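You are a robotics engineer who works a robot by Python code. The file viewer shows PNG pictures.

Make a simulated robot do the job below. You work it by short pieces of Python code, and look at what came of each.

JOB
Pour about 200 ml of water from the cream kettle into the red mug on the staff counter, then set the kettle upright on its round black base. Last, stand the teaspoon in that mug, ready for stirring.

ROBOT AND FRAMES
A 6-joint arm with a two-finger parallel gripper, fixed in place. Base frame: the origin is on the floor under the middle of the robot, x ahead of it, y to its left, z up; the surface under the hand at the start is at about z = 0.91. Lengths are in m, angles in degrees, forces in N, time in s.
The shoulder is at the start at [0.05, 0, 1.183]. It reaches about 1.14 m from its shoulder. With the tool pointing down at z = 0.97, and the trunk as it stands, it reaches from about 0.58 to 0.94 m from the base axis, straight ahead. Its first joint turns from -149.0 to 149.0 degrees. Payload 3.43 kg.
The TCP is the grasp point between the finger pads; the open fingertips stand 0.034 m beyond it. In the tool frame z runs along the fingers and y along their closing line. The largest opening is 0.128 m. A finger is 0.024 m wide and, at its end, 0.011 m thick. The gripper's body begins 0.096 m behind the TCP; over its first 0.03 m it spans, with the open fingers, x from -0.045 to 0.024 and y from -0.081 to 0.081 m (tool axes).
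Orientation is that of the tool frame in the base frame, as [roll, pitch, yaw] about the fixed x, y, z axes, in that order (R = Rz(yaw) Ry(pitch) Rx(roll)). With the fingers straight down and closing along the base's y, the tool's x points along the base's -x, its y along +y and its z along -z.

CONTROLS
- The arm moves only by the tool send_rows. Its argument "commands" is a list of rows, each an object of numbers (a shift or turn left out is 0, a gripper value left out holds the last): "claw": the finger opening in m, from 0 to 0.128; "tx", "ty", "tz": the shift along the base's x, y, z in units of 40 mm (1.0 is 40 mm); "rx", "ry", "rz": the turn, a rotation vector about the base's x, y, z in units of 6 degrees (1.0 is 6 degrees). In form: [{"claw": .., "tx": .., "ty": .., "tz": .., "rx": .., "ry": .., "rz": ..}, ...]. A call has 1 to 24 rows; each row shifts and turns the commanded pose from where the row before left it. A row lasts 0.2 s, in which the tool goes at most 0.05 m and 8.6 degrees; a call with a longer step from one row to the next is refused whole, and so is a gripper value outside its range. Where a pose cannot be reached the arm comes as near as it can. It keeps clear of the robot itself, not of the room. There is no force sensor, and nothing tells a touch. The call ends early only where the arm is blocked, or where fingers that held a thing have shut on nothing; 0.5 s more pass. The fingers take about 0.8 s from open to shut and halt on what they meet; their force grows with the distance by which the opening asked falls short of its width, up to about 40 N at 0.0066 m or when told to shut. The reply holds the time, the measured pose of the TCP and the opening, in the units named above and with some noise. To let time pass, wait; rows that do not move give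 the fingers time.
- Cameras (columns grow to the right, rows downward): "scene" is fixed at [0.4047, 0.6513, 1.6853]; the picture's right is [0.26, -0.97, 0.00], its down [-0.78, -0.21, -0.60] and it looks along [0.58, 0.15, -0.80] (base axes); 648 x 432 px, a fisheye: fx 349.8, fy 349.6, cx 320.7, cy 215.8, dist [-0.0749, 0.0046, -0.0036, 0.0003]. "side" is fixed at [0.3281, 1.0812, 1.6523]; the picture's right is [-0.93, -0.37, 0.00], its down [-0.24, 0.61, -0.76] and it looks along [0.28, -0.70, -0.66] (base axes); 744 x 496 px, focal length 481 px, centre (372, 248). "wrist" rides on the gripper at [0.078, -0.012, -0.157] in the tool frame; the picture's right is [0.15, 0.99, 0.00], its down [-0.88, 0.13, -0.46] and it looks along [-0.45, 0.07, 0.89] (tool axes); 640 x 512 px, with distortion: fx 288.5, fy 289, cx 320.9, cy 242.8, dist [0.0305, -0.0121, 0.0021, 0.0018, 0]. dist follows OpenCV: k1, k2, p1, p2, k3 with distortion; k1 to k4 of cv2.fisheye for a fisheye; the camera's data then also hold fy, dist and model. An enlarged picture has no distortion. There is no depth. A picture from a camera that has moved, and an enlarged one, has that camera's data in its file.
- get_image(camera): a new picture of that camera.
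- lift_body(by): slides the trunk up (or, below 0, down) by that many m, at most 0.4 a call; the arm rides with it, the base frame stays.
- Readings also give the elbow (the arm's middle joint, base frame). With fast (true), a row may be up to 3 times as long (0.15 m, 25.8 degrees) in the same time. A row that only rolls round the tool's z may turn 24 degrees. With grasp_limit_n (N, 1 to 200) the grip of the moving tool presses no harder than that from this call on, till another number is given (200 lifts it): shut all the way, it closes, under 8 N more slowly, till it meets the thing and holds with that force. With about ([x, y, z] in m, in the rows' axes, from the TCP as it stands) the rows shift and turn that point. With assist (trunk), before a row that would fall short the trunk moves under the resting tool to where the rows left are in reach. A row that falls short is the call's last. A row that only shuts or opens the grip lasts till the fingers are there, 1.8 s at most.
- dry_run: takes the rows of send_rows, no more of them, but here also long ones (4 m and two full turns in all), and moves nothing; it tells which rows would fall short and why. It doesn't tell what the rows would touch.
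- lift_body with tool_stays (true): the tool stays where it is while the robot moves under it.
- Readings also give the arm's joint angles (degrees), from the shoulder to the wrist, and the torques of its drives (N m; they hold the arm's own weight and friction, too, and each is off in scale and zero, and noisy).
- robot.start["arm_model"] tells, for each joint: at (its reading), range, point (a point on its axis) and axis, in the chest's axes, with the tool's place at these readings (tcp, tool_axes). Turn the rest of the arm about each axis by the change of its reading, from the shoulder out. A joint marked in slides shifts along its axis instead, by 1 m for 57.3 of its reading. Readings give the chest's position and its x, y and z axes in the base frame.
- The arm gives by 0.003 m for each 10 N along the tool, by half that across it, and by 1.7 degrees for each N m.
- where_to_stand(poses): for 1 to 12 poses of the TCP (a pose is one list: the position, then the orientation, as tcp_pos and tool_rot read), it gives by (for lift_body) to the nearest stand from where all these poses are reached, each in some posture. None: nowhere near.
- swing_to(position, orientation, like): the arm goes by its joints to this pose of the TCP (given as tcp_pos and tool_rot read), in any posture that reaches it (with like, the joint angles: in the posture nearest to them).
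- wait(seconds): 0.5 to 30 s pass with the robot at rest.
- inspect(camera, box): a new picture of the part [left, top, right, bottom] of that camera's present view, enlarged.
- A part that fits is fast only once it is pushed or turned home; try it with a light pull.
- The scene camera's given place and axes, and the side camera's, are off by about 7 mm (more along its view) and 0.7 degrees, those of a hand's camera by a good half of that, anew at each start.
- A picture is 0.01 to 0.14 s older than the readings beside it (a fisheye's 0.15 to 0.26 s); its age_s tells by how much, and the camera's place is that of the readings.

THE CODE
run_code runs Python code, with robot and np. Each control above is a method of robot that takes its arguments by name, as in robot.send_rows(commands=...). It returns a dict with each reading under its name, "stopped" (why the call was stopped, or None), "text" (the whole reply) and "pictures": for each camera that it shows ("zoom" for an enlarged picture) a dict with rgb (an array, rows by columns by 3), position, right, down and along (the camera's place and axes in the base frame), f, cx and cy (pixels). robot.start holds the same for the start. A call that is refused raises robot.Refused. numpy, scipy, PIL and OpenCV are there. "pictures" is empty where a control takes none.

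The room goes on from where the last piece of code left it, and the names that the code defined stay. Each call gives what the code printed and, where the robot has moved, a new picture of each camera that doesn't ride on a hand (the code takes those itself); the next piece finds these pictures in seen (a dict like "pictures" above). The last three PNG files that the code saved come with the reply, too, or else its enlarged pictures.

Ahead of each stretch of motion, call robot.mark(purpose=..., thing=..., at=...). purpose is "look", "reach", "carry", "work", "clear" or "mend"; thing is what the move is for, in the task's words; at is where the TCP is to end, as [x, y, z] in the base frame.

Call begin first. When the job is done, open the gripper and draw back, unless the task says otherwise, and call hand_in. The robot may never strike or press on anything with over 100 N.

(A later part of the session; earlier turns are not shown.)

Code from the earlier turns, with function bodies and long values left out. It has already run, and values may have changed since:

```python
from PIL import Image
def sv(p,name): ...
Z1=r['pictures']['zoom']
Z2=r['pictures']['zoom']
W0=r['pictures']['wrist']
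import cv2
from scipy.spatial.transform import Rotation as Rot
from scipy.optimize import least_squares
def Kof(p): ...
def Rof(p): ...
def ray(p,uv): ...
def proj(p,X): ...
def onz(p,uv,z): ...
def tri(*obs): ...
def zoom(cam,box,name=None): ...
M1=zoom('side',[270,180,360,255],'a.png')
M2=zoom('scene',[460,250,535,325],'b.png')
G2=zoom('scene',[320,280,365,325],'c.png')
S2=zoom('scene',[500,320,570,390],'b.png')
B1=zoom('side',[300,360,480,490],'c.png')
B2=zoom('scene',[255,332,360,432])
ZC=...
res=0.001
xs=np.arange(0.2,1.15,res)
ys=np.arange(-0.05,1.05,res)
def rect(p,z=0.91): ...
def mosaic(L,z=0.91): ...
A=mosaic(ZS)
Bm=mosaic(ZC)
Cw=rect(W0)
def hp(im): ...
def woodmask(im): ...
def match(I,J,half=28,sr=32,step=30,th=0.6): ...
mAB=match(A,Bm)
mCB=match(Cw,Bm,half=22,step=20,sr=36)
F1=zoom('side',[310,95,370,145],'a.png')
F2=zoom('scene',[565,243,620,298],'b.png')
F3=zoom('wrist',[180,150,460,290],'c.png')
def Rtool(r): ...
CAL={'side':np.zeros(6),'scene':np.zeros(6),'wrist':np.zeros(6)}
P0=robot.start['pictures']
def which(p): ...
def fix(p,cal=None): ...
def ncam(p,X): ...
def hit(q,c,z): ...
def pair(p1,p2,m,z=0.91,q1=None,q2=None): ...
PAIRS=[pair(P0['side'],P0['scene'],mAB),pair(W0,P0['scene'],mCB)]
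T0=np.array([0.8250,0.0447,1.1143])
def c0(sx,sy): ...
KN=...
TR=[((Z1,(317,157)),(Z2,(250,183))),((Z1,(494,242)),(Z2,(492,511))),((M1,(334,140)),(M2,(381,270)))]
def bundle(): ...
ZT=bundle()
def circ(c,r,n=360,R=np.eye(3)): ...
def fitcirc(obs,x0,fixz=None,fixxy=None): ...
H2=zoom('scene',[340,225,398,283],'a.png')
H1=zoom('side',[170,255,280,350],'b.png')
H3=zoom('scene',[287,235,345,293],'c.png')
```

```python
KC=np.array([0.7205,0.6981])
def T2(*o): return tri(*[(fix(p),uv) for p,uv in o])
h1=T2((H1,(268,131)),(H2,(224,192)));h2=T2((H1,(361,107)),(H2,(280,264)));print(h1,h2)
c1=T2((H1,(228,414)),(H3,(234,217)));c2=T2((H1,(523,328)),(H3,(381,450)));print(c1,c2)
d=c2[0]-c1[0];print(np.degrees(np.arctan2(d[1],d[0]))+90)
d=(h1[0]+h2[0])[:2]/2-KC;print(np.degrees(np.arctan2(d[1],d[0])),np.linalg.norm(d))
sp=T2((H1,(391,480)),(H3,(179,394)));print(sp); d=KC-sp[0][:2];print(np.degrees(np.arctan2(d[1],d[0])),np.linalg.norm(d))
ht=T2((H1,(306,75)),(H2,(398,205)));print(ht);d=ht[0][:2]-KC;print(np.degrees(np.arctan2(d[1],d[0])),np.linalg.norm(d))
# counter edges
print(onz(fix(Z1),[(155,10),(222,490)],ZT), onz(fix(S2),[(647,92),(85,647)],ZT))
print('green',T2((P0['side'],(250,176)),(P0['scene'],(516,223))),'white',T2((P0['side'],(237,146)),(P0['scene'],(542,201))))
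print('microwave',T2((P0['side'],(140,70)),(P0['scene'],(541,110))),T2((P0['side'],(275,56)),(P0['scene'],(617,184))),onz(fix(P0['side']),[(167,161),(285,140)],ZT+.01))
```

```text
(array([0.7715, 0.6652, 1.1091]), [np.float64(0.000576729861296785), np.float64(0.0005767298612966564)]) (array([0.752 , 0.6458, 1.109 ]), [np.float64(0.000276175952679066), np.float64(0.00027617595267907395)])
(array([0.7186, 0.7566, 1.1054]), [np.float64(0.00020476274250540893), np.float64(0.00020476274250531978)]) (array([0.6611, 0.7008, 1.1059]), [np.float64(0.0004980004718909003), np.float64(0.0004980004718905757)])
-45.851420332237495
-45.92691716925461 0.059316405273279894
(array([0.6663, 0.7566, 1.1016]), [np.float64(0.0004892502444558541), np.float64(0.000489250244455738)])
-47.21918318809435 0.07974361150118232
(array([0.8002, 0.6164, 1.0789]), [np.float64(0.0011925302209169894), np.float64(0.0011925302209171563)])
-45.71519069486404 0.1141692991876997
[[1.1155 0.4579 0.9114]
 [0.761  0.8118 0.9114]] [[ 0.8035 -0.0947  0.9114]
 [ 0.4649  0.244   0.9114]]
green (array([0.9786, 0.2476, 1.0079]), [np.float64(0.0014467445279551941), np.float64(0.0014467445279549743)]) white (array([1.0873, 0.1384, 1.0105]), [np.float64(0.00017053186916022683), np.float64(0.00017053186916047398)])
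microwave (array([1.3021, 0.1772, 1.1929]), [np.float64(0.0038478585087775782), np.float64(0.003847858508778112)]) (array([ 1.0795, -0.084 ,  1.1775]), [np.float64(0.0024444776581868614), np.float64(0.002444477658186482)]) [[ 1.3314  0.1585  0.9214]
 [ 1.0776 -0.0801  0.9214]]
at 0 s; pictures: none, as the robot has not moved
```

```python
KA=np.radians(-45.9); hd=np.array([np.cos(KA),np.sin(KA),0]); hn=np.array([-np.sin(KA),np.cos(KA),0]); ez=np.array([0,0,1.])
K0=np.r_[KC,ZT]
def planeview(p,o,e1,e2,r1,r2,s=0.0004,grid=0.02):
    a=np.arange(r1[0],r1[1],s);b=np.arange(r2[1],r2[0],-s);AA,BB=np.meshgrid(a,b)
    X=o+AA.reshape(-1,1)*e1+BB.reshape(-1,1)*e2
    uv=proj(fix(p),X).astype(np.float32)
    im=cv2.remap(p['rgb'].astype(np.uint8),uv[:,0].reshape(AA.shape),uv[:,1].reshape(AA.shape),cv2.INTER_LINEAR)
    im=(255*(im/255.)**0.7).astype(np.uint8);g=im.copy()
    for v in np.arange(np.ceil(r1[0]/grid)*grid,r1[1],grid):
        c=int((v-r1[0])/s);cv2.line(g,(c,0),(c,len(b)),(0,255,255),1);cv2.putText(im,'%d'%round(v*1000),(c+2,12),0,.4,(255,255,0),1)
    for v in np.arange(np.ceil(r2[0]/grid)*grid,r2[1],grid):
        c=int((r2[1]-v)/s);cv2.line(g,(0,c),(len(a),c),(0,255,255),1);cv2.putText(im,'%d'%round(v*1000),(2,c-2),0,.4,(255,255,0),1)
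    return cv2.addWeighted(im,.8,g,.2,0)
Image.fromarray(planeview(Z2,K0,hd,ez,(-.12,.18),(-.02,.24))).save('a.png')
# water edge rays
for p,uvs in((H3,[(237,402),(255,377),(280,353),(305,337)]),(H1,[(350,453),(380,438),(410,427),(440,420)])):
    for z in (1.0,1.01,1.02,1.03,1.04,1.05,1.06):
        print(z,np.linalg.norm(onz(fix(p),uvs,z)[:,:2]-KC,axis=1))
# body silhouette
for p,uvs in((Z1,[(224,240),(228,270),(236,310),(246,350),(255,390),(265,415),(432,170),(445,205),(460,240),(478,285),(492,325)]),(Z2,[(104,330),(100,370),(97,410),(438,260),(440,310),(442,370),(441,420)])):
    q=fix(p)
    for uv in uvs:
        d=ray(q,uv); zs=np.linspace(.9,1.12,221); X=q['position']+np.outer((zs-q['position'][2])/d[2],d); rr=np.linalg.norm(X[:,:2]-KC,axis=1)
        e=rr-(0.0774-(zs-0.9246)*0.098); i=e.argmin(); print(uv,round(zs[i]-ZT,3),round(rr[i],4),round(e[i],4))
```

```text
1.0 [0.0611 0.0579 0.0542 0.0509]
1.01 [0.06   0.056  0.0516 0.0476]
1.02 [0.0593 0.0547 0.0494 0.0446]
1.03 [0.059  0.0537 0.0476 0.0422]
1.04 [0.0591 0.0532 0.0464 0.0402]
1.05 [0.0596 0.0532 0.0457 0.0389]
1.06 [0.0606 0.0537 0.0456 0.0383]
1.0 [0.0285 0.0261 0.026  0.0277]
1.01 [0.0217 0.0177 0.0173 0.0202]
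1.02 [0.0169 0.01   0.0088 0.0142]
1.03 [0.0159 0.0062 0.0032 0.0123]
1.04 [0.0193 0.0115 0.0099 0.0159]
1.05 [0.0254 0.0195 0.0184 0.0226]
1.06 [0.0327 0.0279 0.0271 0.0303]
(224, 240) 0.164 0.0619 -0.0008
(228, 270) 0.139 0.0658 0.0007
(236, 310) 0.103 0.07 0.0014
(246, 350) 0.064 0.0734 0.0009
(255, 390) 0.022 0.0776 0.001
(265, 415) -0.007 0.0779 -0.0015
(432, 170) 0.168 0.0607 -0.0016
(445, 205) 0.134 0.064 -0.0016
(460, 240) 0.098 0.0686 -0.0005
(478, 285) 0.048 0.0743 0.0003
(492, 325) 0.001 0.0784 -0.0003
(104, 330) 0.078 0.0719 0.0008
(100, 370) 0.036 0.0758 0.0006
(97, 410) -0.009 0.0796 -0.0
(438, 260) 0.159 0.062 -0.0012
(440, 310) 0.118 0.067 -0.0001
(442, 370) 0.062 0.0737 0.001
(441, 420) 0.009 0.0788 0.0009
at 0 s; pictures: a.png
```

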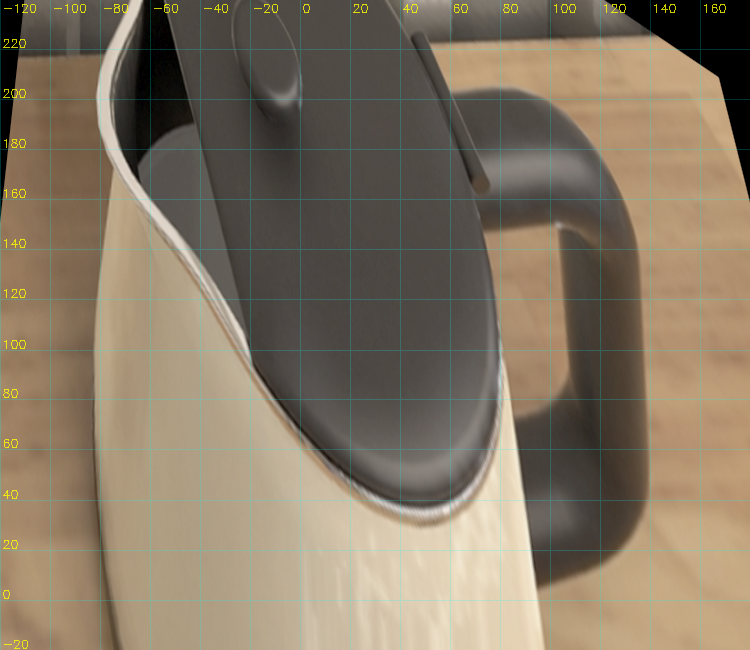

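```python
print(fitcirc([(H3,[(237,402),(255,377),(280,353),(305,337)]),(H1,[(350,453),(380,438),(410,427),(440,420)])],[0,0,.95,.07],fixxy=KC))
def rout(h): return np.interp(h,[0,0.013,0.036,0.062,0.1,0.135,0.163,0.193],[.078,.0778,.0758,.0735,.069,.065,.0617,.059])
def onbody(p,uv):
    q=fix(p);d=ray(q,uv);t=np.linspace(.4,1.1,7001);X=q['position']+np.outer(t,d)
    ins=(np.linalg.norm(X[:,:2]-KC,axis=1)<rout(X[:,2]-ZT)+.001)&(X[:,2]<1.1);return X[ins.argmax()]
for uv in [(310,446),(310,399),(310,345),(310,282),(310,454)]: print(uv,onbody(G2,uv)-K0)
p=zoom('scene',[295,255,325,285]);I1=p;Image.fromarray((255*(p['rgb']/255.)**.5).astype(np.uint8)).save('a.png')
p=zoom('side',[200,315,260,350]);I2=p;Image.fromarray((255*(p['rgb']/255.)**.5).astype(np.uint8)).save('b.png')
p=zoom('scene',[328,292,358,322],'c.png')
```

```text
(array([ 0.    , -0.9526,  0.9461,  0.073 ]), np.float64(0.0003475713023378263))
(310, 446) [-0.0665 -0.0383  0.0366]
(310, 399) [-0.0641 -0.0362  0.0691]
(310, 345) [-0.061  -0.0338  0.1022]
(310, 282) [-0.0577 -0.0312  0.1383]
(310, 454) [-0.0668 -0.0387  0.0307]
at 0 s; pictures: a.png, b.png, c.png
```

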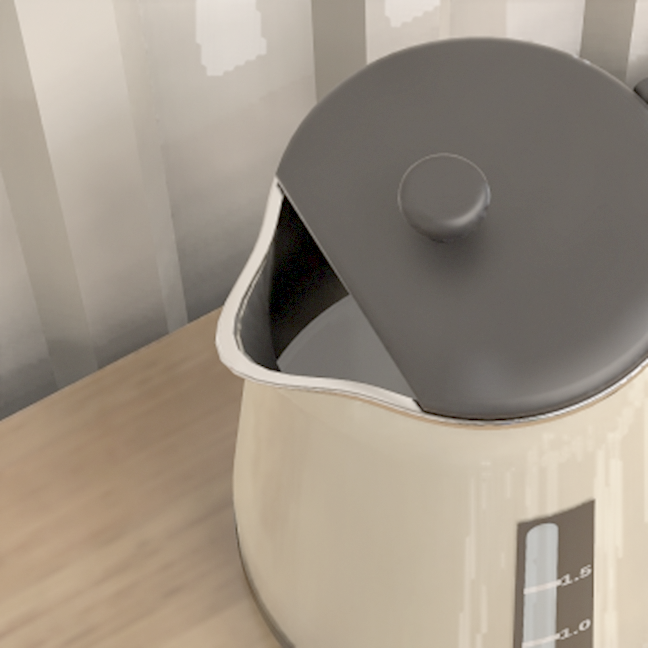

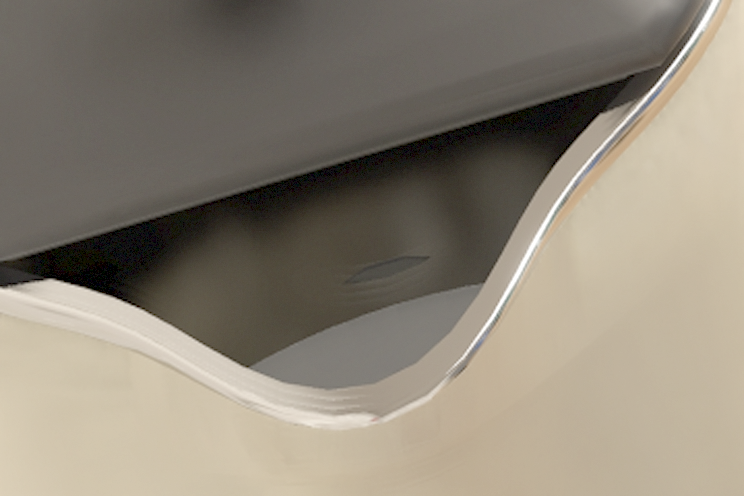

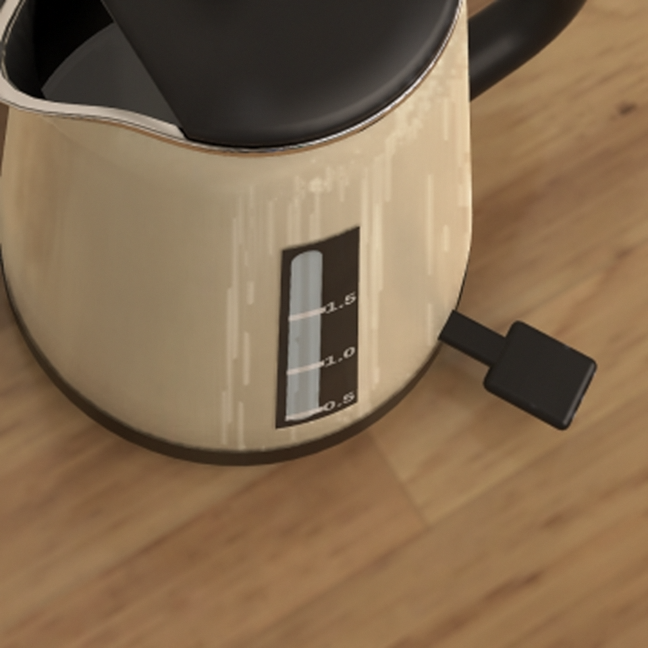

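```python
RK=np.c_[hd,hn,ez]
def onplane(p,uv,o,n):
    q=fix(p);d=np.atleast_2d(ray(q,uv));t=((o-q['position'])@n)/(d@n);return (q['position']+d*t[:,None]).squeeze()
print('bar',(onplane(H2,[(359,260),(355,300),(351,335),(437,250),(426,300),(414,350)],K0,hn)-K0)@RK)
print('width',(onz(fix(H1),[(271,85),(349,75)],ZT+.17)-K0)@RK)
# volume vs tilt
g=np.arange(-.085,.085,.0015);hh=np.arange(.0065+.00075,.192,.0015)
VX,VY,VZ=[a.ravel() for a in np.meshgrid(g,g,hh)]
ang=np.abs(np.arctan2(VY,-VX))
rin=rout(VZ)-.003+.0205*np.exp(-(ang/.36)**2)*np.clip((VZ-.15)/.042,0,1)**2
m=np.hypot(VX,VY)<rin;VX,VY,VZ=VX[m],VY[m],VZ[m];dv=.0015**3*1e6
print([ (h,round((VZ<h).sum()*dv)) for h in (.0347,.0366,.0691,.1022)])
def vol(t):
    t=np.radians(t);return ((VX*np.sin(t)+VZ*np.cos(t))<(-.0765*np.sin(t)+.191*np.cos(t))).sum()*dv
print([(t,round(vol(t))) for t in range(60,92,2)])
al=np.radians(31)
zt=np.sin(al)*hn-np.cos(al)*ez; yt=-hd; RG=np.c_[np.cross(yt,zt),yt,zt]
PG=K0+0.1215*hd+0.115*ez-0.006*zt
def eul(R): return list(Rot.from_matrix(R).as_euler('xyz',degrees=True))
print(PG,eul(RG))
CMD={'p':T0.copy(),'R':np.diag([-1.,1,-1])}
def mkrows(poses,claw=None,start=None):
    p,R=start or (CMD['p'],CMD['R']);rows=[]
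    for i,(p2,R2) in enumerate(poses):
        t=(p2-p)/.04;w=np.degrees(Rot.from_matrix(R2@R.T).as_rotvec())/6
        row=dict(zip(['tx','ty','tz','rx','ry','rz'],map(float,np.r_[t,w])))
        if claw is not None: row['claw']=float(claw[i] if np.ndim(claw) else claw)
        rows.append(row);p,R=p2,R2
    return rows
def ease(n,a=.3):
    t=(np.arange(n)+.5)/n;v=np.sin(np.pi/2*np.clip(np.minimum(t,1-t)/a,0,1))**1.5;return np.cumsum(v)/v.sum()
def slerp(R1,R2,s): return Rot.from_rotvec(s*Rot.from_matrix(R2@R1.T).as_rotvec()).as_matrix()@R1
def bez(pts,ss):
    pts=np.array(pts);t=np.linspace(0,1,400)[:,None,None];P=np.repeat(pts[None],400,0)
    while P.shape[1]>1: P=P[:,:-1]*(1-t)+P[:,1:]*t
    P=P[:,0];L=np.r_[0,np.cumsum(np.linalg.norm(np.diff(P,axis=0),axis=1)+1e-12)];L/=L[-1]
    return np.c_[[np.interp(ss,L,P[:,i]) for i in range(3)]].T
def path(via,R2,n,a=.3,start=None):
    p,R=start or (CMD['p'],CMD['R']);ss=ease(n,a);P=bez([p]+list(via),ss)
    return [(P[i],slerp(R,R2,s)) for i,s in enumerate(ss)]
PRE=PG-0.055*hn+0.05*ez
print(robot.dry_run(commands=mkrows([(PRE,RG),(PG,RG),(PG+[0,0,.1],RG)]))['text'])
MUG=np.array([0.7918,0.2993,1.005]);BASE=np.array([0.4587,0.6815,0.926])
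LIPK=np.array([-.079,0,.191])
GK=(RK.T@(PG-K0),RK.T@RG)
def Rk(yaw,tilt): return Rot.from_euler('ZY',[yaw,-tilt],degrees=True).as_matrix()
def toolfor(o,R): return (o+R@GK[0],R@GK[1])
def pourpose(lip,yaw,tilt): R=Rk(yaw,tilt);return toolfor(lip-R@LIPK,R)
for yaw in(-46,-60):
    print(robot.dry_run(commands=mkrows([(PG,RG),pourpose(MUG+[0,0,.15],yaw,30),pourpose(MUG+[0,0,.02],yaw,70),pourpose(MUG+[0,0,.02],yaw,90),pourpose(MUG+[0,0,.15],yaw,30),toolfor(BASE,Rk(-46,0))]))['text'])
```

```text
bar [[ 0.1038  0.      0.1432]
 [ 0.1063  0.      0.1174]
 [ 0.1084  0.      0.0937]
 [ 0.1365 -0.      0.1225]
 [ 0.1382  0.      0.0903]
 [ 0.1396 -0.      0.0562]]
width [[ 0.112   0.0123  0.17  ]
 [ 0.1073 -0.0118  0.17  ]]
[(0.0347, 491), (0.0366, 516), (0.0691, 1043), (0.1022, 1518)]
[(60, 882), (62, 784), (64, 691), (66, 602), (68, 518), (70, 438), (72, 364), (74, 296), (76, 232), (78, 176), (80, 125), (82, 81), (84, 46), (86, 19), (88, 3), (90, 0)]
[0.8028 0.6087 1.0316] [np.float64(-180.0), np.float64(31.000000000000007), np.float64(-135.9)]
every row is in reach
every row is in reach
every row is in reach
at 0 s; pictures: scene, side
```

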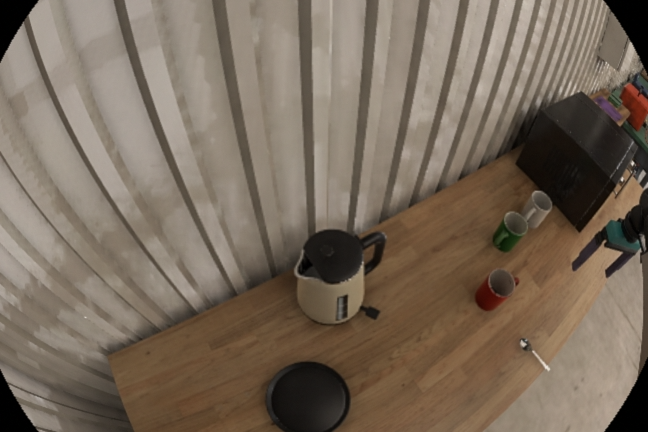

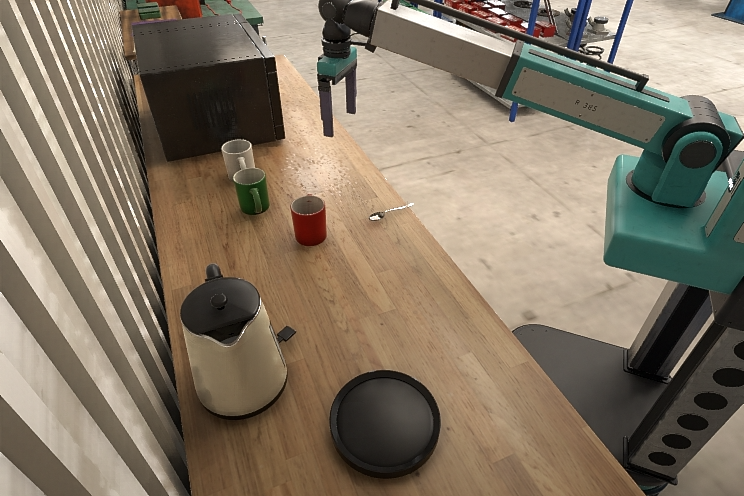

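```python
LOG=[]
def go(poses,claw=None,**kw):
    rows=mkrows(poses,claw)
    r=robot.send_rows(commands=rows,**kw)
    CMD['p'],CMD['R']=poses[-1][0].copy(),poses[-1][1].copy()
    rep(r);return r
def rep(r):
    LOG.append(r)
    print('stopped',r['stopped'],'t',r['clock'],'tcp',r['tcp_pos'],r['tool_rot'],'grip',r['grip_width'])
    print(' err',np.array(r['tcp_pos'])-CMD['p'],np.degrees(Rot.from_matrix(Rtool(r)@CMD['R'].T).as_rotvec()),'\n q',r['joint angles'],'tau',r['joint torques'],'chest',r['chest position'])
RG=Rot.from_rotvec(-np.radians(3)*hn).as_matrix()@np.c_[np.cross(yt,zt),yt,zt]
print(RK.T@RG)
robot.mark(purpose='reach',thing='cream kettle',at=[float(v) for v in PG])
n=17
r=go(path([PRE-0.12*hn+0.05*hd+0.04*ez,PRE],RG,n,.25),claw=np.interp(np.arange(n),[0,11],[.122,.046]))
W1=robot.get_image(camera='wrist')['pictures']['wrist'];sv(W1,'a.png')
W1z=zoom('wrist',[200,100,520,356],'b.png')
Image.fromarray(planeview(W1,K0,hd,ez,(-.02,.18),(-.02,.22))).save('c.png')
```

```text
[[ 0.027  -0.9986  0.0449]
 [-0.8572  0.      0.515 ]
 [-0.5143 -0.0523 -0.856 ]]
stopped None t 3.8 tcp [0.7633, 0.5713, 1.081] [-176.6, 30.8, -134.4] grip 0.046
 err [-0.      0.0009 -0.0006] [-0.0503  0.1674 -0.2505] 
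 q [-38.6, 97.9, 0.0, 15.7, 0.2, -66.9, -6.1] tau [-1.03, 23.08, 0.33, 2.97, 0.2, 0.81, 0.23] chest [-0.0008, 0.0018, 1.1823]
at 4 s; pictures: scene, side, a.png, b.png, c.png
```

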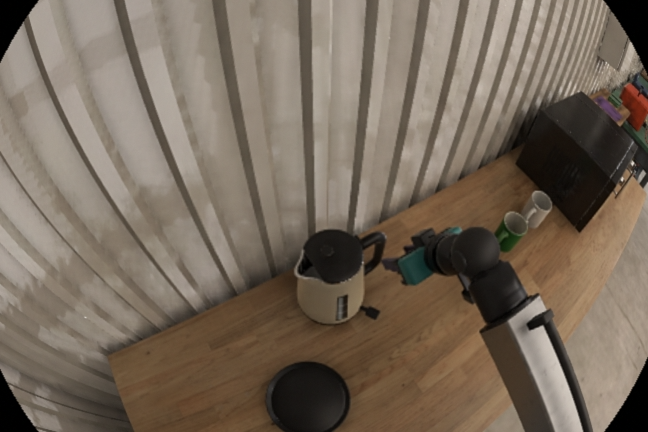

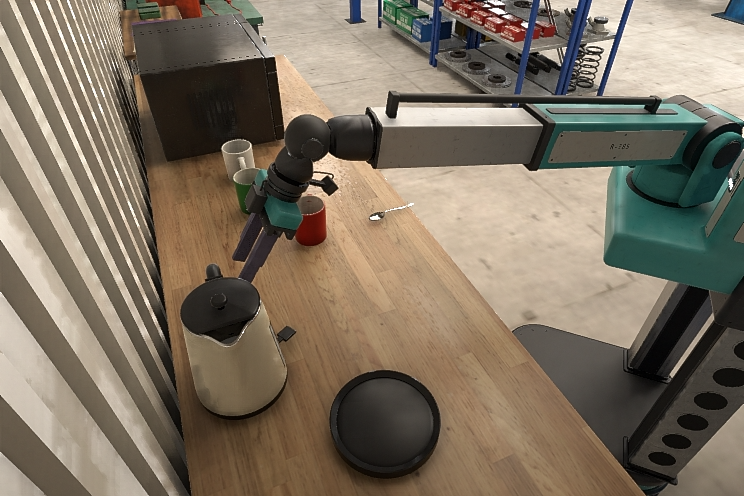

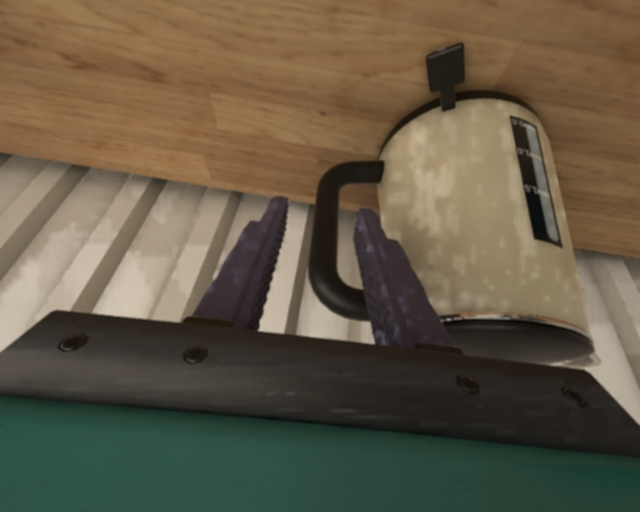

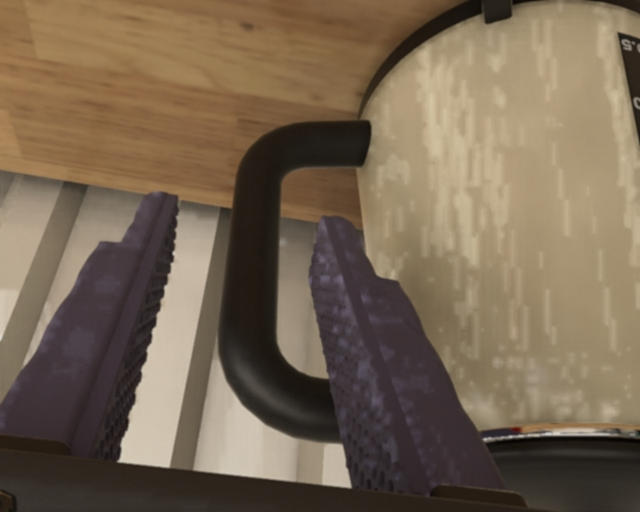

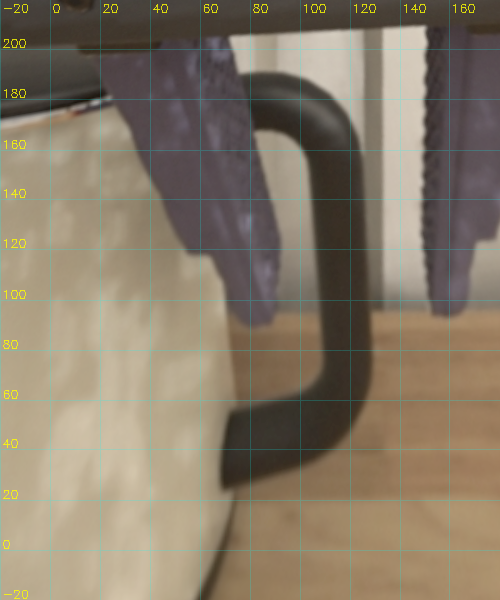

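```python
Bm2=mosaic([Z2]+ZC)
C1=rect(W1)
m1=match(C1,Bm,half=20,step=16,sr=36);m2=match(C1,A,half=20,step=16,sr=36);print(len(m1),len(m2))
PAIRS=PAIRS[:2]+[pair(W1,P0['scene'],m1),pair(W1,P0['side'],m2)]
F4=zoom('side',[215,215,305,290],'a.png');F5=zoom('scene',[370,235,425,290],'b.png')
r=LOG[-1];Rt=Rtool(r);pt=np.array(r['tcp_pos'])
for sx in(1,-1):
  for sy in(1,-1):
    X=pt+Rt@[sx*.012,sy*.023,.034];print(sx,sy,proj(fix(F4),X),proj(fix(F5),X),proj(fix(W1z),X))
CAL0={k:v.copy() for k,v in CAL.items()}
ZT2=bundle()
```

```text
125 86
1 1 [291.0527 440.9701] [232.5314 346.7813] [316.1922 213.1064]
1 -1 [257.3876 325.5914] [360.0539 274.9706] [176.5583 193.1249]
-1 1 [204.8779 429.9316] [195.7633 272.9268] [302.2103 277.9439]
-1 -1 [173.7137 313.0274] [323.7936 202.3405] [169.9815 259.9582]
pair 0.00021189809425059547
pair 0.0002107746990056003
pair 0.0002332337835091458
pair 0.00017897441118192026
kn [-0.0001 -0.0005  0.0009]
kn [ 0.0002 -0.0001  0.0003]
kn [-0.0005 -0.0002 -0.0001]
kn [ 0.0007 -0.0008  0.0014]
kn [0.0008 0.0002 0.0004]
kn [-0.0001  0.0001 -0.0002]
kn [0.0006 0.0003 0.0001]
kn [ 0.0004 -0.0007  0.0004]
kn [-0.0014  0.0003 -0.0004]
kn [-0.0016 -0.0006 -0.001 ]
tr [0.7086 0.7153 1.1318] [np.float64(0.000528049688092632), np.float64(0.0005280496880923924)]
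tr [0.688  0.5981 0.9331] [np.float64(0.0007438857098546397), np.float64(0.0007438857098547416)]
tr [0.8053 0.2702 0.9902] [np.float64(3.690770346813143e-05), np.float64(3.690770346800571e-05)]
{'side': array([ 0.0083,  0.0014, -0.0006,  0.0001, -0.0012, -0.0029]), 'scene': array([ 0.0021,  0.0107, -0.0062, -0.0076,  0.0037,  0.0044]), 'wrist': array([ 0.0016, -0.0025,  0.009 , -0.0019, -0.0059, -0.0009])} 0.9099923349740835
sd [0.001  0.0007 0.001  0.0006 0.0008 0.0004 0.0005 0.0008 0.0007 0.0008 0.0007 0.0006 0.0003 0.0003 0.0004 0.0009 0.0005 0.0005 0.0005]
at 4 s; pictures: a.png, b.png
```

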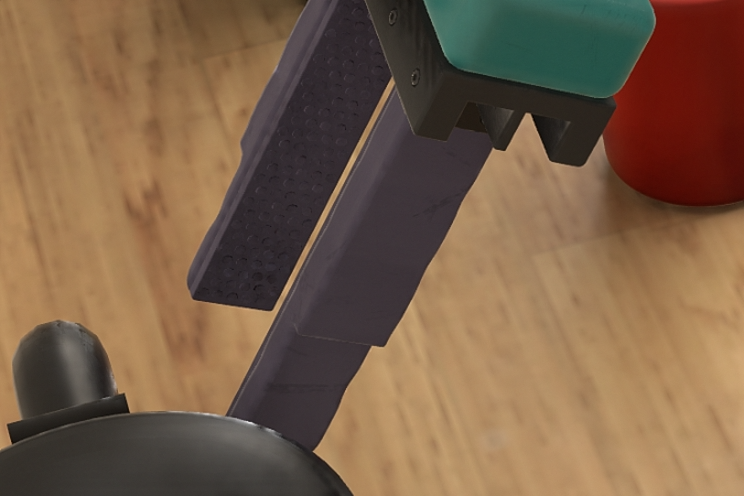

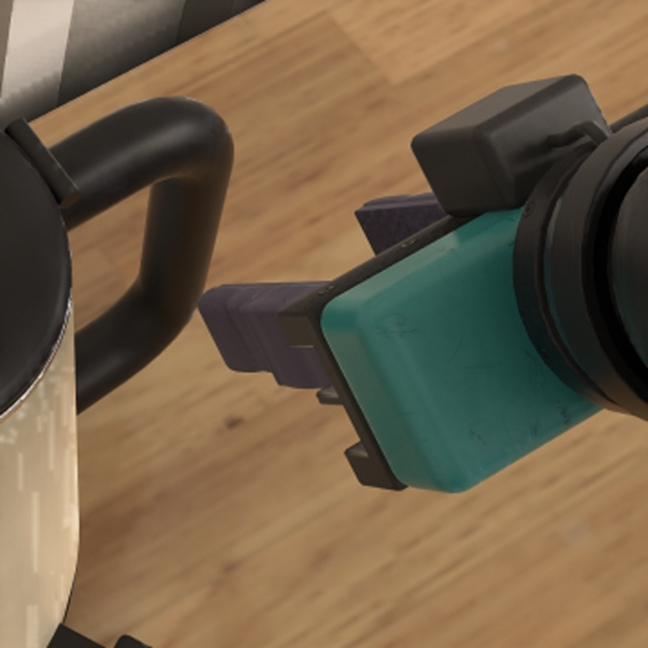

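```python
def c0(sx,sy): return T0+[sx*0.0115,sy*0.064,-0.034]
def tipc(r,sx,sy): return np.array(r['tcp_pos'])+Rtool(r)@[sx*.0115,sy*r['grip_width']/2,.034]
KN=[(F1b,uv,c0(*s)) for (F1b,uv,_),s in zip(KN,[(1,-1),(-1,-1),(-1,1),(1,-1),(-1,-1),(-1,1),(-1,-1),(1,-1),(-1,1),(1,1)])]
r=LOG[-1]
KN+=[(F4,(193,299),tipc(r,-1,-1)),(F4,(272,310),tipc(r,1,-1)),(F5,(355,213),tipc(r,-1,-1)),(W1z,(177,195),tipc(r,1,-1)),(W1z,(321,216),tipc(r,1,1))]
ZT=bundle()
def refit():
    a=fitcirc([(M1,[(208,180),(230,134),(280,108),(380,105),(425,128),(441,163)]),(M2,[(280,176),(230,192),(350,196),(400,240),(426,310),(410,350)])],[.8,.3,1,.04]);print('mug rim outer',a)
    print('mug rim white edge',fitcirc([(M1,[(213,178),(240,213),(310,229),(380,218),(425,185),(436,158),(330,103),(250,124)]),(M2,[(213,240),(235,195),(280,179),(350,198),(423,305),(400,348),(350,364),(290,348),(235,297)])],[.8,.3,1,.04]))
    print('mug bottom',fitcirc([(M1,[(250,402),(285,428),(340,437),(400,426),(440,395)]),(M2,[(122,350),(140,390),(180,425),(240,445)])],[.8,.3,.91,.04],fixz=ZT+.003))
    print('base top outer',fitcirc([(B1,[(350,38),(230,72),(165,140),(141,230),(565,235),(540,140),(470,72)]),(B2,[(338,160),(230,197),(150,290),(112,430),(555,410),(520,290),(440,195)])],[.46,.69,.93,.09]))
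    print('base inner',fitcirc([(B1,[(345,66),(230,108),(168,230),(210,345),(350,408),(480,366),(538,240),(480,115)]),(B2,[(336,191),(230,233),(141,430),(200,590),(340,640),(480,570),(526,410),(450,240)])],[.46,.69,.93,.09]))
    print('base bottom',fitcirc([(B1,[(355,452),(260,431),(200,389),(450,434),(510,390)])],[.46,.69,.93,.09],fixz=ZT))
    print('kettle bottom',fitcirc([(Z1,[(360,470),(300,457),(430,450),(475,410),(494,365)]),(Z2,[(270,579),(200,565),(140,522),(110,475),(350,562),(400,522)])],[.71,.71,.93,.08],fixz=ZT+.002))
    k=fitcirc([(Z1,[(360,459),(300,448),(430,438),(475,396),(492,358)]),(Z2,[(270,569),(200,555),(140,513),(110,467),(350,553),(400,515)])],[.71,.71,.93,.08]);print('kettle cream bottom',k)
    print('kettle lid',fitcirc([(Z1,[(217,190),(235,235),(240,142),(290,106),(350,97),(405,116),(425,160),(410,200)]),(Z2,[(270,71),(190,95),(140,150),(350,85),(410,130),(436,210),(400,295),(330,340),(270,348)])],[.71,.71,1.1,.06]))
    return k[0][:2]
KC=refit();K0=np.r_[KC,ZT]
FEAT={}
for nme,o in dict(h1=((H1,(268,131)),(H2,(224,192))),h2=((H1,(361,107)),(H2,(280,264))),c1=((H1,(228,414)),(H3,(234,217))),c2=((H1,(523,328)),(H3,(381,450))),sp=((H1,(391,480)),(H3,(179,394))),ht=((H1,(306,75)),(H2,(398,205))),knob=((H1,(341,239)),(H3,(401,237))),sw=TR[1]).items():
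    X,e=T2(*o);FEAT[nme]=(X-K0)@RK;print(nme,FEAT[nme],e[0])
print('bar scene',(onplane(H2,[(359,260),(355,300),(351,335),(437,250),(426,300),(414,350)],K0,hn)-K0)@RK)
print('bar wrist',(onplane(W1z,[(280,195),(277,270),(277,340),(233,195),(225,270),(219,340),(310,378),(310,439)],K0,hn)-K0)@RK)
print('body corners in tool',[(T2(*o)[0]-pt)@Rt for o in [((F4,(552,162)),(F5,(345,453))),((F4,(582,166)),(F5,(360,483))),((F4,(496,149)),(F5,(317,396)))]])
```

```text
pair 0.00021694859698107027
pair 0.00025886890274601226
pair 0.00022696615969394762
pair 0.00016198733310804347
kn [-0.0003 -0.0002  0.0001]
kn [ 0.0001 -0.0001  0.0003]
kn [-0.0007 -0.0002 -0.0003]
kn [ 0.0007 -0.0002  0.0008]
kn [0.0009 0.0001 0.0004]
kn [-0.0001  0.0002 -0.0003]
kn [0.0008 0.0001 0.0003]
kn [ 0.0007 -0.0001  0.0004]
kn [-0.0006  0.0002 -0.0001]
kn [-0.0009  0.     -0.0004]
kn [-0.0002 -0.0005  0.0003]
kn [ 0.0001 -0.0005  0.0005]
kn [ 0.0022 -0.0006  0.0015]
kn [ 0.0004 -0.0003  0.0002]
kn [-0.0005 -0.001  -0.0013]
tr [0.7103 0.7164 1.1314] [np.float64(0.00048334601005000353), np.float64(0.00048334601005027447)]
tr [0.6892 0.5991 0.9321] [np.float64(0.0007161199750466866), np.float64(0.0007161199750467744)]
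tr [0.8065 0.2701 0.9893] [np.float64(3.8025248068609866e-05), np.float64(3.802524806859746e-05)]
{'side': array([ 0.0063,  0.001 , -0.0037, -0.0008,  0.0001, -0.0027]), 'scene': array([ 0.0021,  0.0087, -0.0074, -0.0082,  0.0028,  0.0057]), 'wrist': array([ 0.001 , -0.0027,  0.01  , -0.0032, -0.0057,  0.    ])} 0.9088845602566162
sd [0.0008 0.0007 0.0007 0.0006 0.0007 0.0004 0.0005 0.0007 0.0006 0.0008 0.0007 0.0005 0.0003 0.0003 0.0003 0.0008 0.0005 0.0004 0.0003]
mug rim outer (array([0.7915, 0.3026, 1.0037, 0.0401]), np.float64(0.0005221582331497651))
mug rim white edge (array([0.7927, 0.3013, 1.0031, 0.038 ]), np.float64(0.0008427143554705918))
mug bottom (array([0.7921, 0.3024, 2.16  , 0.0378]), np.float64(0.0012692265464139887))
base top outer (array([0.4536, 0.6901, 0.9311, 0.0898]), np.float64(0.002098230297989348))
base inner (array([0.4535, 0.6901, 0.9229, 0.0795]), np.float64(0.00171562542321671))
base bottom (array([0.4543, 0.6888, 0.93  , 0.092 ]), np.float64(0.000453401627792685))
kettle bottom (array([0.7198, 0.7071, 0.93  , 0.0792]), np.float64(0.0005901638127225467))
kettle cream bottom (array([0.7197, 0.7068, 0.9222, 0.0786]), np.float64(0.0007647611097961748))
kettle lid (array([0.7193, 0.7066, 1.1074, 0.0594]), np.float64(0.0017616772009046155))
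h1 [0.0605 0.0139 0.2004] 0.0006435299850491872
h2 [ 0.0609 -0.014   0.2004] 0.0003440230124039311
c1 [-0.0437  0.0399  0.1969] 0.00018036769601972026
c2 [-0.0436 -0.0415  0.1973] 0.00046240780054624975
sp [-0.0806  0.0018  0.193 ] 0.0005251975440800307
ht [0.1164 0.0004 0.1697] 0.00127509701742874
knob [-0.0139 -0.0004  0.2211] 1.6159867614122228e-05
sw [ 0.0562 -0.0968  0.0232] 0.0007161199750466866
bar scene [[ 0.1057  0.      0.1452]
 [ 0.1081  0.      0.119 ]
 [ 0.1102  0.      0.0951]
 [ 0.1387  0.      0.1242]
 [ 0.1404 -0.      0.0917]
 [ 0.1417 -0.      0.0572]]
bar wrist [[ 0.1144 -0.      0.0805]
 [ 0.1116  0.      0.1221]
 [ 0.1083 -0.      0.1549]
 [ 0.1357  0.      0.0855]
 [ 0.1333  0.      0.1266]
 [ 0.1308 -0.      0.1592]
 [ 0.0941 -0.      0.1686]
 [ 0.0925  0.      0.1922]]
body corners in tool [array([ 0.0161,  0.063 , -0.0946]), array([ 0.024 ,  0.0634, -0.0954]), array([ 0.0007,  0.0631, -0.0952])]
at 4 s; pictures: none, as the robot has not moved
```

```python
RG=Rot.from_rotvec(-np.radians(4)*hn).as_matrix()@np.c_[np.cross(yt,zt),yt,zt]
PG=K0+0.1230*hd+0.117*ez-0.004*RG[:,2]
print(PG)
robot.mark(purpose='reach',thing='cream kettle',at=[float(v) for v in PG])
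r=go(path([PG],RG,6,.4),claw=.046)
W2=zoom('wrist',[200,100,520,356],'a.png')
zoom('side',[170,225,310,335],'b.png');zoom('scene',[330,215,410,295],'c.png')
print((onplane(W2,[(320,256)],K0,hn)-K0)@RK)
```

```text
[0.8036 0.6172 1.0293]
stopped None t 5.5 tcp [0.8045, 0.617, 1.0304] [-175.5, 30.7, -133.8] grip 0.046
 err [ 0.0009 -0.0002  0.0011] [-0.0593  0.251  -0.2162] 
 q [-39.6, 93.9, 0.0, 18.9, -1.4, -62.9, -5.0] tau [-0.68, 25.36, 0.25, 0.99, 0.13, 0.72, 0.2] chest [-0.0009, 0.0018, 1.1823]
[0.1015 0.     0.1059]
at 5 s; pictures: scene, side, a.png, b.png, c.png
```

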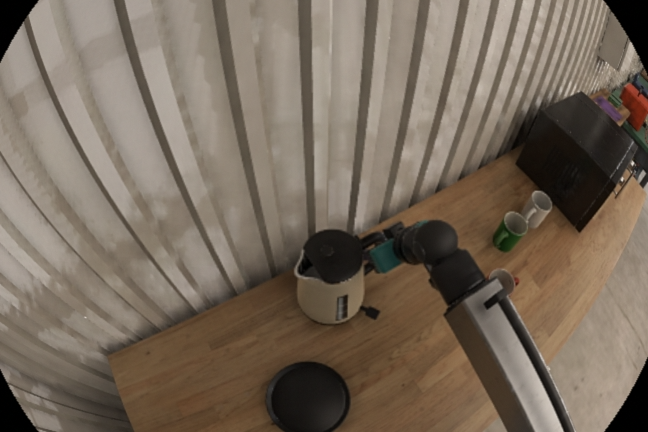

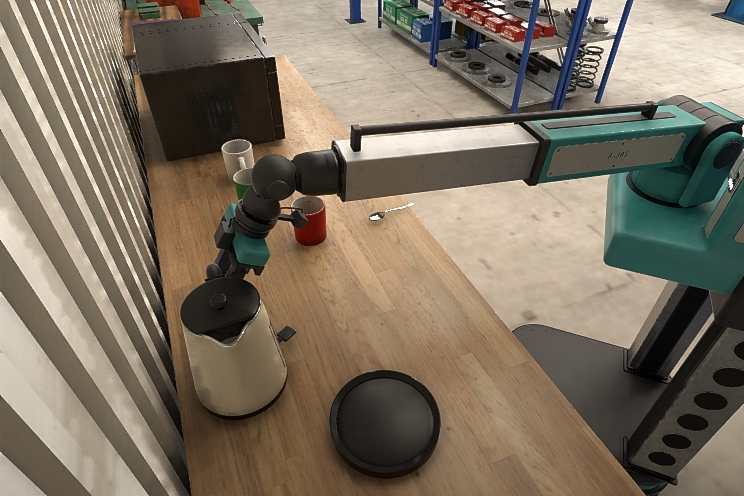

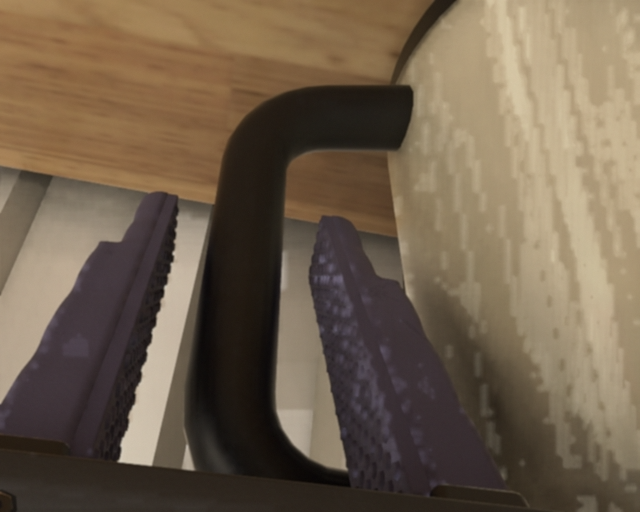

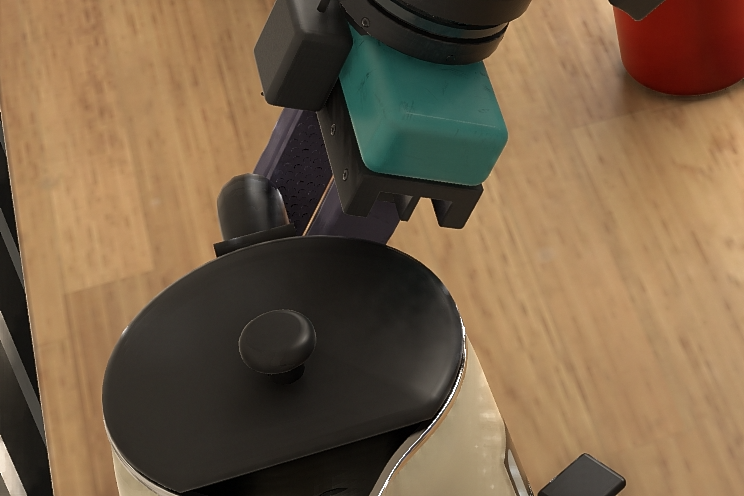

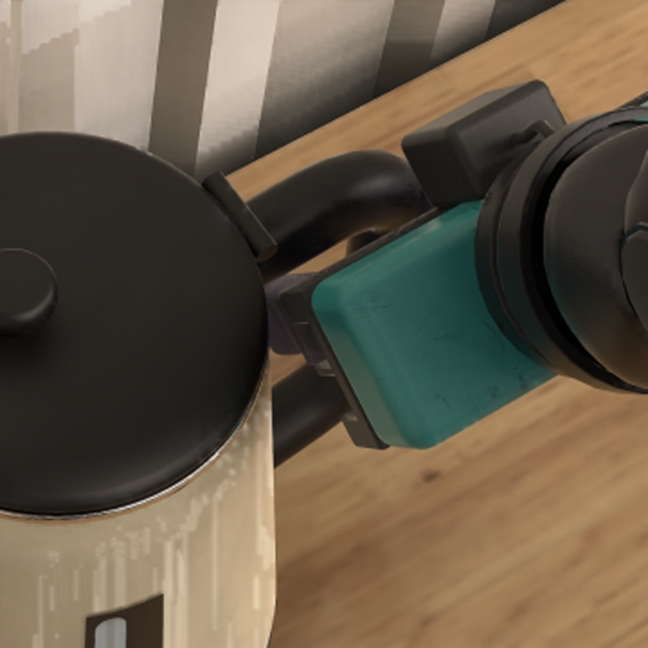

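```python
W2f=robot.get_image(camera='wrist')['pictures']['wrist']
r=go([(CMD['p'],CMD['R'])],claw=0.0)
rG=r
W3=robot.get_image(camera='wrist')['pictures']['wrist'];sv(W3,'a.png')
if 0.015<r['grip_width']<0.027:
    tgt=CMD['p']+0.045*ez-0.004*hn
    robot.mark(purpose='carry',thing='cream kettle',at=[float(v) for v in tgt])
    r=go(path([CMD['p']+0.03*ez,tgt],RG,6,.45))
    W4=robot.get_image(camera='wrist')['pictures']['wrist'];sv(W4,'b.png')
    zoom('side',[140,200,340,430],'c.png')
```

```text
stopped None t 6.4 tcp [0.8044, 0.6168, 1.0301] [-175.7, 30.7, -133.6] grip 0.0231
 err [ 0.0008 -0.0004  0.0008] [0.0586 0.3754 0.0862] 
 q [-39.5, 93.9, 0.0, 18.9, -0.9, -62.9, -5.5] tau [-1.37, 24.84, 0.39, 1.17, 0.03, 0.71, 0.16] chest [-0.0009, 0.0017, 1.1823]
stopped None t 8.2 tcp [0.8032, 0.6141, 1.0737] [-174.6, 30.7, -132.9] grip 0.0231
 err [ 0.0025 -0.0003 -0.0006] [-0.5904 -0.313   0.2229] 
 q [-39.6, 96.9, 0.0, 18.9, -1.8, -65.8, -5.7] tau [-1.95, 36.81, 0.3, 4.27, 1.29, 2.35, 1.0] chest [0.0004, 0.0003, 1.1829]
at 8 s; pictures: scene, side, a.png, b.png, c.png
```

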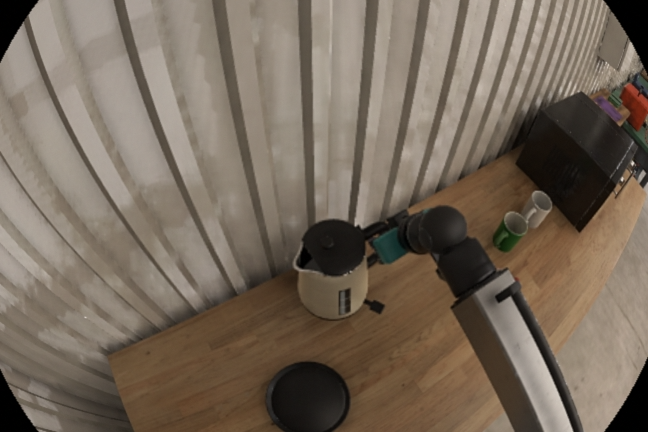

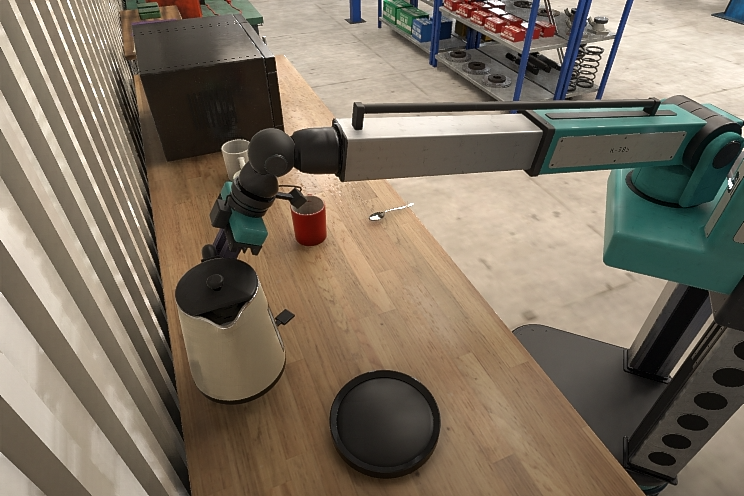

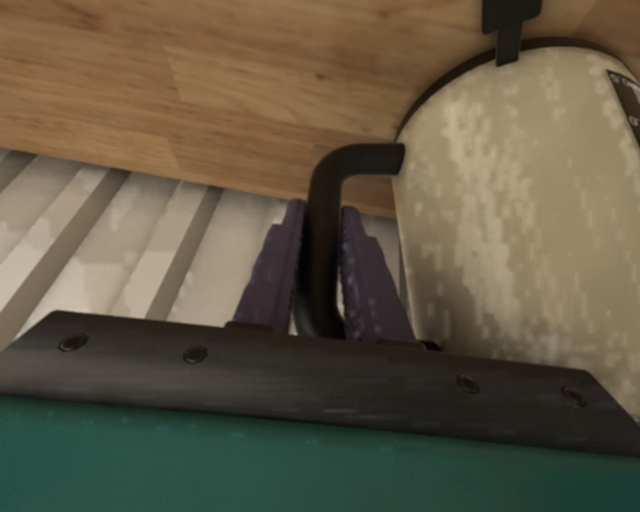

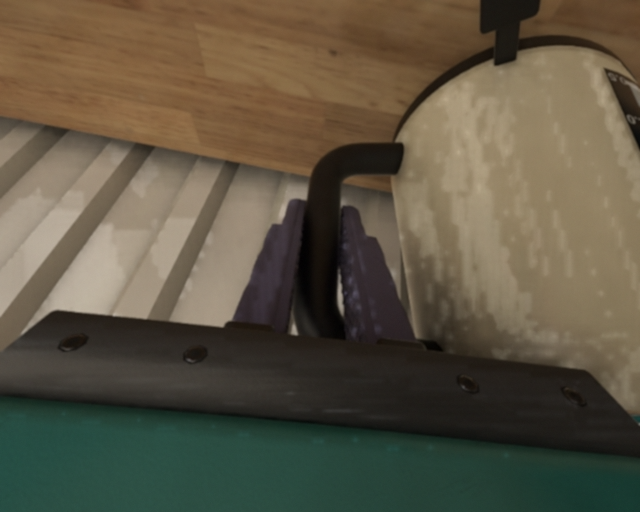

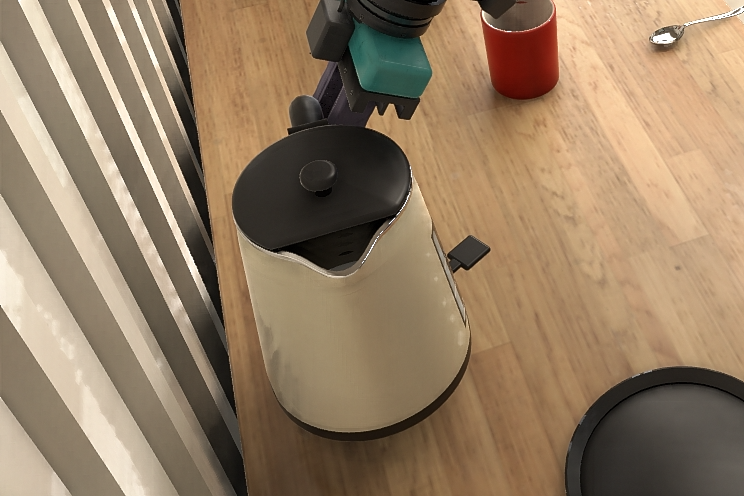

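```python
GK=(RK.T@(np.array(rG['tcp_pos'])-K0),RK.T@Rtool(rG))
def kettle_of(p,R): Rk_=R@GK[1].T; return p-Rk_@GK[0],Rk_
MUG=np.array([0.7921,0.3021,1.0035]);BASE=np.array([0.4537,0.6899,0.923])
LIPK=np.array([-.0806,0,.193])
GZ1=zoom('side',[215,130,290,220]);GZ2=zoom('scene',[485,185,560,260])
print(T2((P0['side'],(250,176)),(P0['scene'],(516,223))),T2((P0['side'],(237,146)),(P0['scene'],(542,201))),T2((P0['side'],(257,198)),(P0['scene'],(497,237))))
KP=np.vstack([circ([0,0,h],rout(h)*1.015,60) for h in np.arange(0,.2,.008)]+[[LIPK,[-.07,0,.18],[.056,-.11,.023],[.07,-.1,.023],[.135,0,.06],[.11,0,.035],[-.014,0,.224]]])
OBS={'red':(MUG[:2],.04,1.004),'redh':(MUG[:2]+.058*np.array([.41,-.91]),.016,.998),'green':(np.array([.981,.249]),.041,1.005),'greenh':(np.array([.955,.30]),.018,1.0),'white':(np.array([1.092,.138]),.065,1.008)}
def clear(o,R):
    X=o+KP@R.T;out={}
    for k,(c,rr,zt_) in OBS.items():
        out[k]=np.hypot(np.clip(np.linalg.norm(X[:,:2]-c,axis=1)-rr,0,9),np.clip(X[:,2]-zt_,0,9)).min()
    out['table']=X[:,2].min()-ZT;out['wall']=(1.58-(X[:,0]+X[:,1]).max())/1.414
    return {k:round(float(v),3) for k,v in out.items()}
def lipat(yaw,back=.015,up=.02): return MUG+back*np.array([np.cos(np.radians(yaw)),np.sin(np.radians(yaw)),0])+up*ez
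def vis(p,R):
    wc=p-.246*R[:,2];sh=np.array([.05,0,1.183]);u=(sh-wc)/np.linalg.norm(sh-wc)
    S=[(wc+u*s,.045 if s<.1 else .06) for s in np.arange(0,.5,.02)]+[(p-s*R[:,2],.04) for s in(.14,.17,.2)]+[(p+R@[0,y,-.115],.03) for y in(-.045,0,.045)]+[(p+R@[.078,-.012,-.165],.025)]
    out=[]
    for k in('scene','side'):
        c=P0[k]['position'];d=(MUG-c)/np.linalg.norm(MUG-c);out.append(min(np.linalg.norm(np.cross(x-c,d))-rr for x,rr in S))
    return np.round(out,3)
for yaw in(-46,-55,-60,-66,-75,-90,-100):
    for t in(66,75):
        p,R=pourpose(lipat(yaw),yaw,t);print(yaw,t,clear(*kettle_of(p,R)),vis(p,R),round(np.linalg.norm(p-.246*R[:,2]-[.05,0,1.183]),3))
```

```text
(array([0.9819, 0.2496, 1.0062]), [np.float64(0.0013014072755084983), np.float64(0.0013014072755083417)]) (array([1.0923, 0.139 , 1.0087]), [np.float64(4.592747852984706e-05), np.float64(4.5927478530043494e-05)]) (array([0.9278, 0.3098, 0.9942]), [np.float64(0.0028955513258216233), np.float64(0.0028955513258218397)])
-46 66 {'red': 0.02, 'redh': 0.017, 'green': 0.0, 'greenh': 0.043, 'white': 0.041, 'table': 0.038, 'wall': 0.268} [0.127 0.153] 0.674
-46 75 {'red': 0.02, 'redh': 0.026, 'green': 0.004, 'greenh': 0.052, 'white': 0.052, 'table': 0.066, 'wall': 0.268} [0.103 0.145] 0.66
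-55 66 {'red': 0.02, 'redh': 0.014, 'green': 0.017, 'greenh': 0.064, 'white': 0.046, 'table': 0.038, 'wall': 0.293} [0.111 0.152] 0.673
-55 75 {'red': 0.02, 'redh': 0.024, 'green': 0.028, 'greenh': 0.071, 'white': 0.057, 'table': 0.066, 'wall': 0.291} [0.084 0.143] 0.665
-60 66 {'red': 0.02, 'redh': 0.013, 'green': 0.032, 'greenh': 0.074, 'white': 0.056, 'table': 0.038, 'wall': 0.298} [0.101 0.15 ] 0.674
-60 75 {'red': 0.02, 'redh': 0.023, 'green': 0.041, 'greenh': 0.08, 'white': 0.065, 'table': 0.066, 'wall': 0.295} [0.072 0.141] 0.67
-66 66 {'red': 0.02, 'redh': 0.013, 'green': 0.048, 'greenh': 0.085, 'white': 0.073, 'table': 0.038, 'wall': 0.304} [0.089 0.149] 0.677
-66 75 {'red': 0.02, 'redh': 0.023, 'green': 0.056, 'greenh': 0.091, 'white': 0.08, 'table': 0.066, 'wall': 0.301} [0.058 0.138] 0.677
-75 66 {'red': 0.02, 'redh': 0.014, 'green': 0.071, 'greenh': 0.1, 'white': 0.104, 'table': 0.038, 'wall': 0.315} [0.07  0.145] 0.684
-75 75 {'red': 0.02, 'redh': 0.024, 'green': 0.078, 'greenh': 0.104, 'white': 0.109, 'table': 0.066, 'wall': 0.309} [0.037 0.126] 0.691
-90 66 {'red': 0.02, 'redh': 0.019, 'green': 0.102, 'greenh': 0.119, 'white': 0.161, 'table': 0.038, 'wall': 0.332} [0.039 0.13 ] 0.704
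-90 75 {'red': 0.02, 'redh': 0.027, 'green': 0.106, 'greenh': 0.12, 'white': 0.164, 'table': 0.066, 'wall': 0.326} [0.002 0.098] 0.721
-100 66 {'red': 0.02, 'redh': 0.023, 'green': 0.118, 'greenh': 0.127, 'white': 0.192, 'table': 0.038, 'wall': 0.344} [0.02  0.114] 0.722
-100 75 {'red': 0.02, 'redh': 0.031, 'green': 0.12, 'greenh': 0.126, 'white': 0.196, 'table': 0.066, 'wall': 0.337} [-0.013  0.082] 0.744
at 8 s; pictures: 054_zoom.png, 055_zoom.png
```

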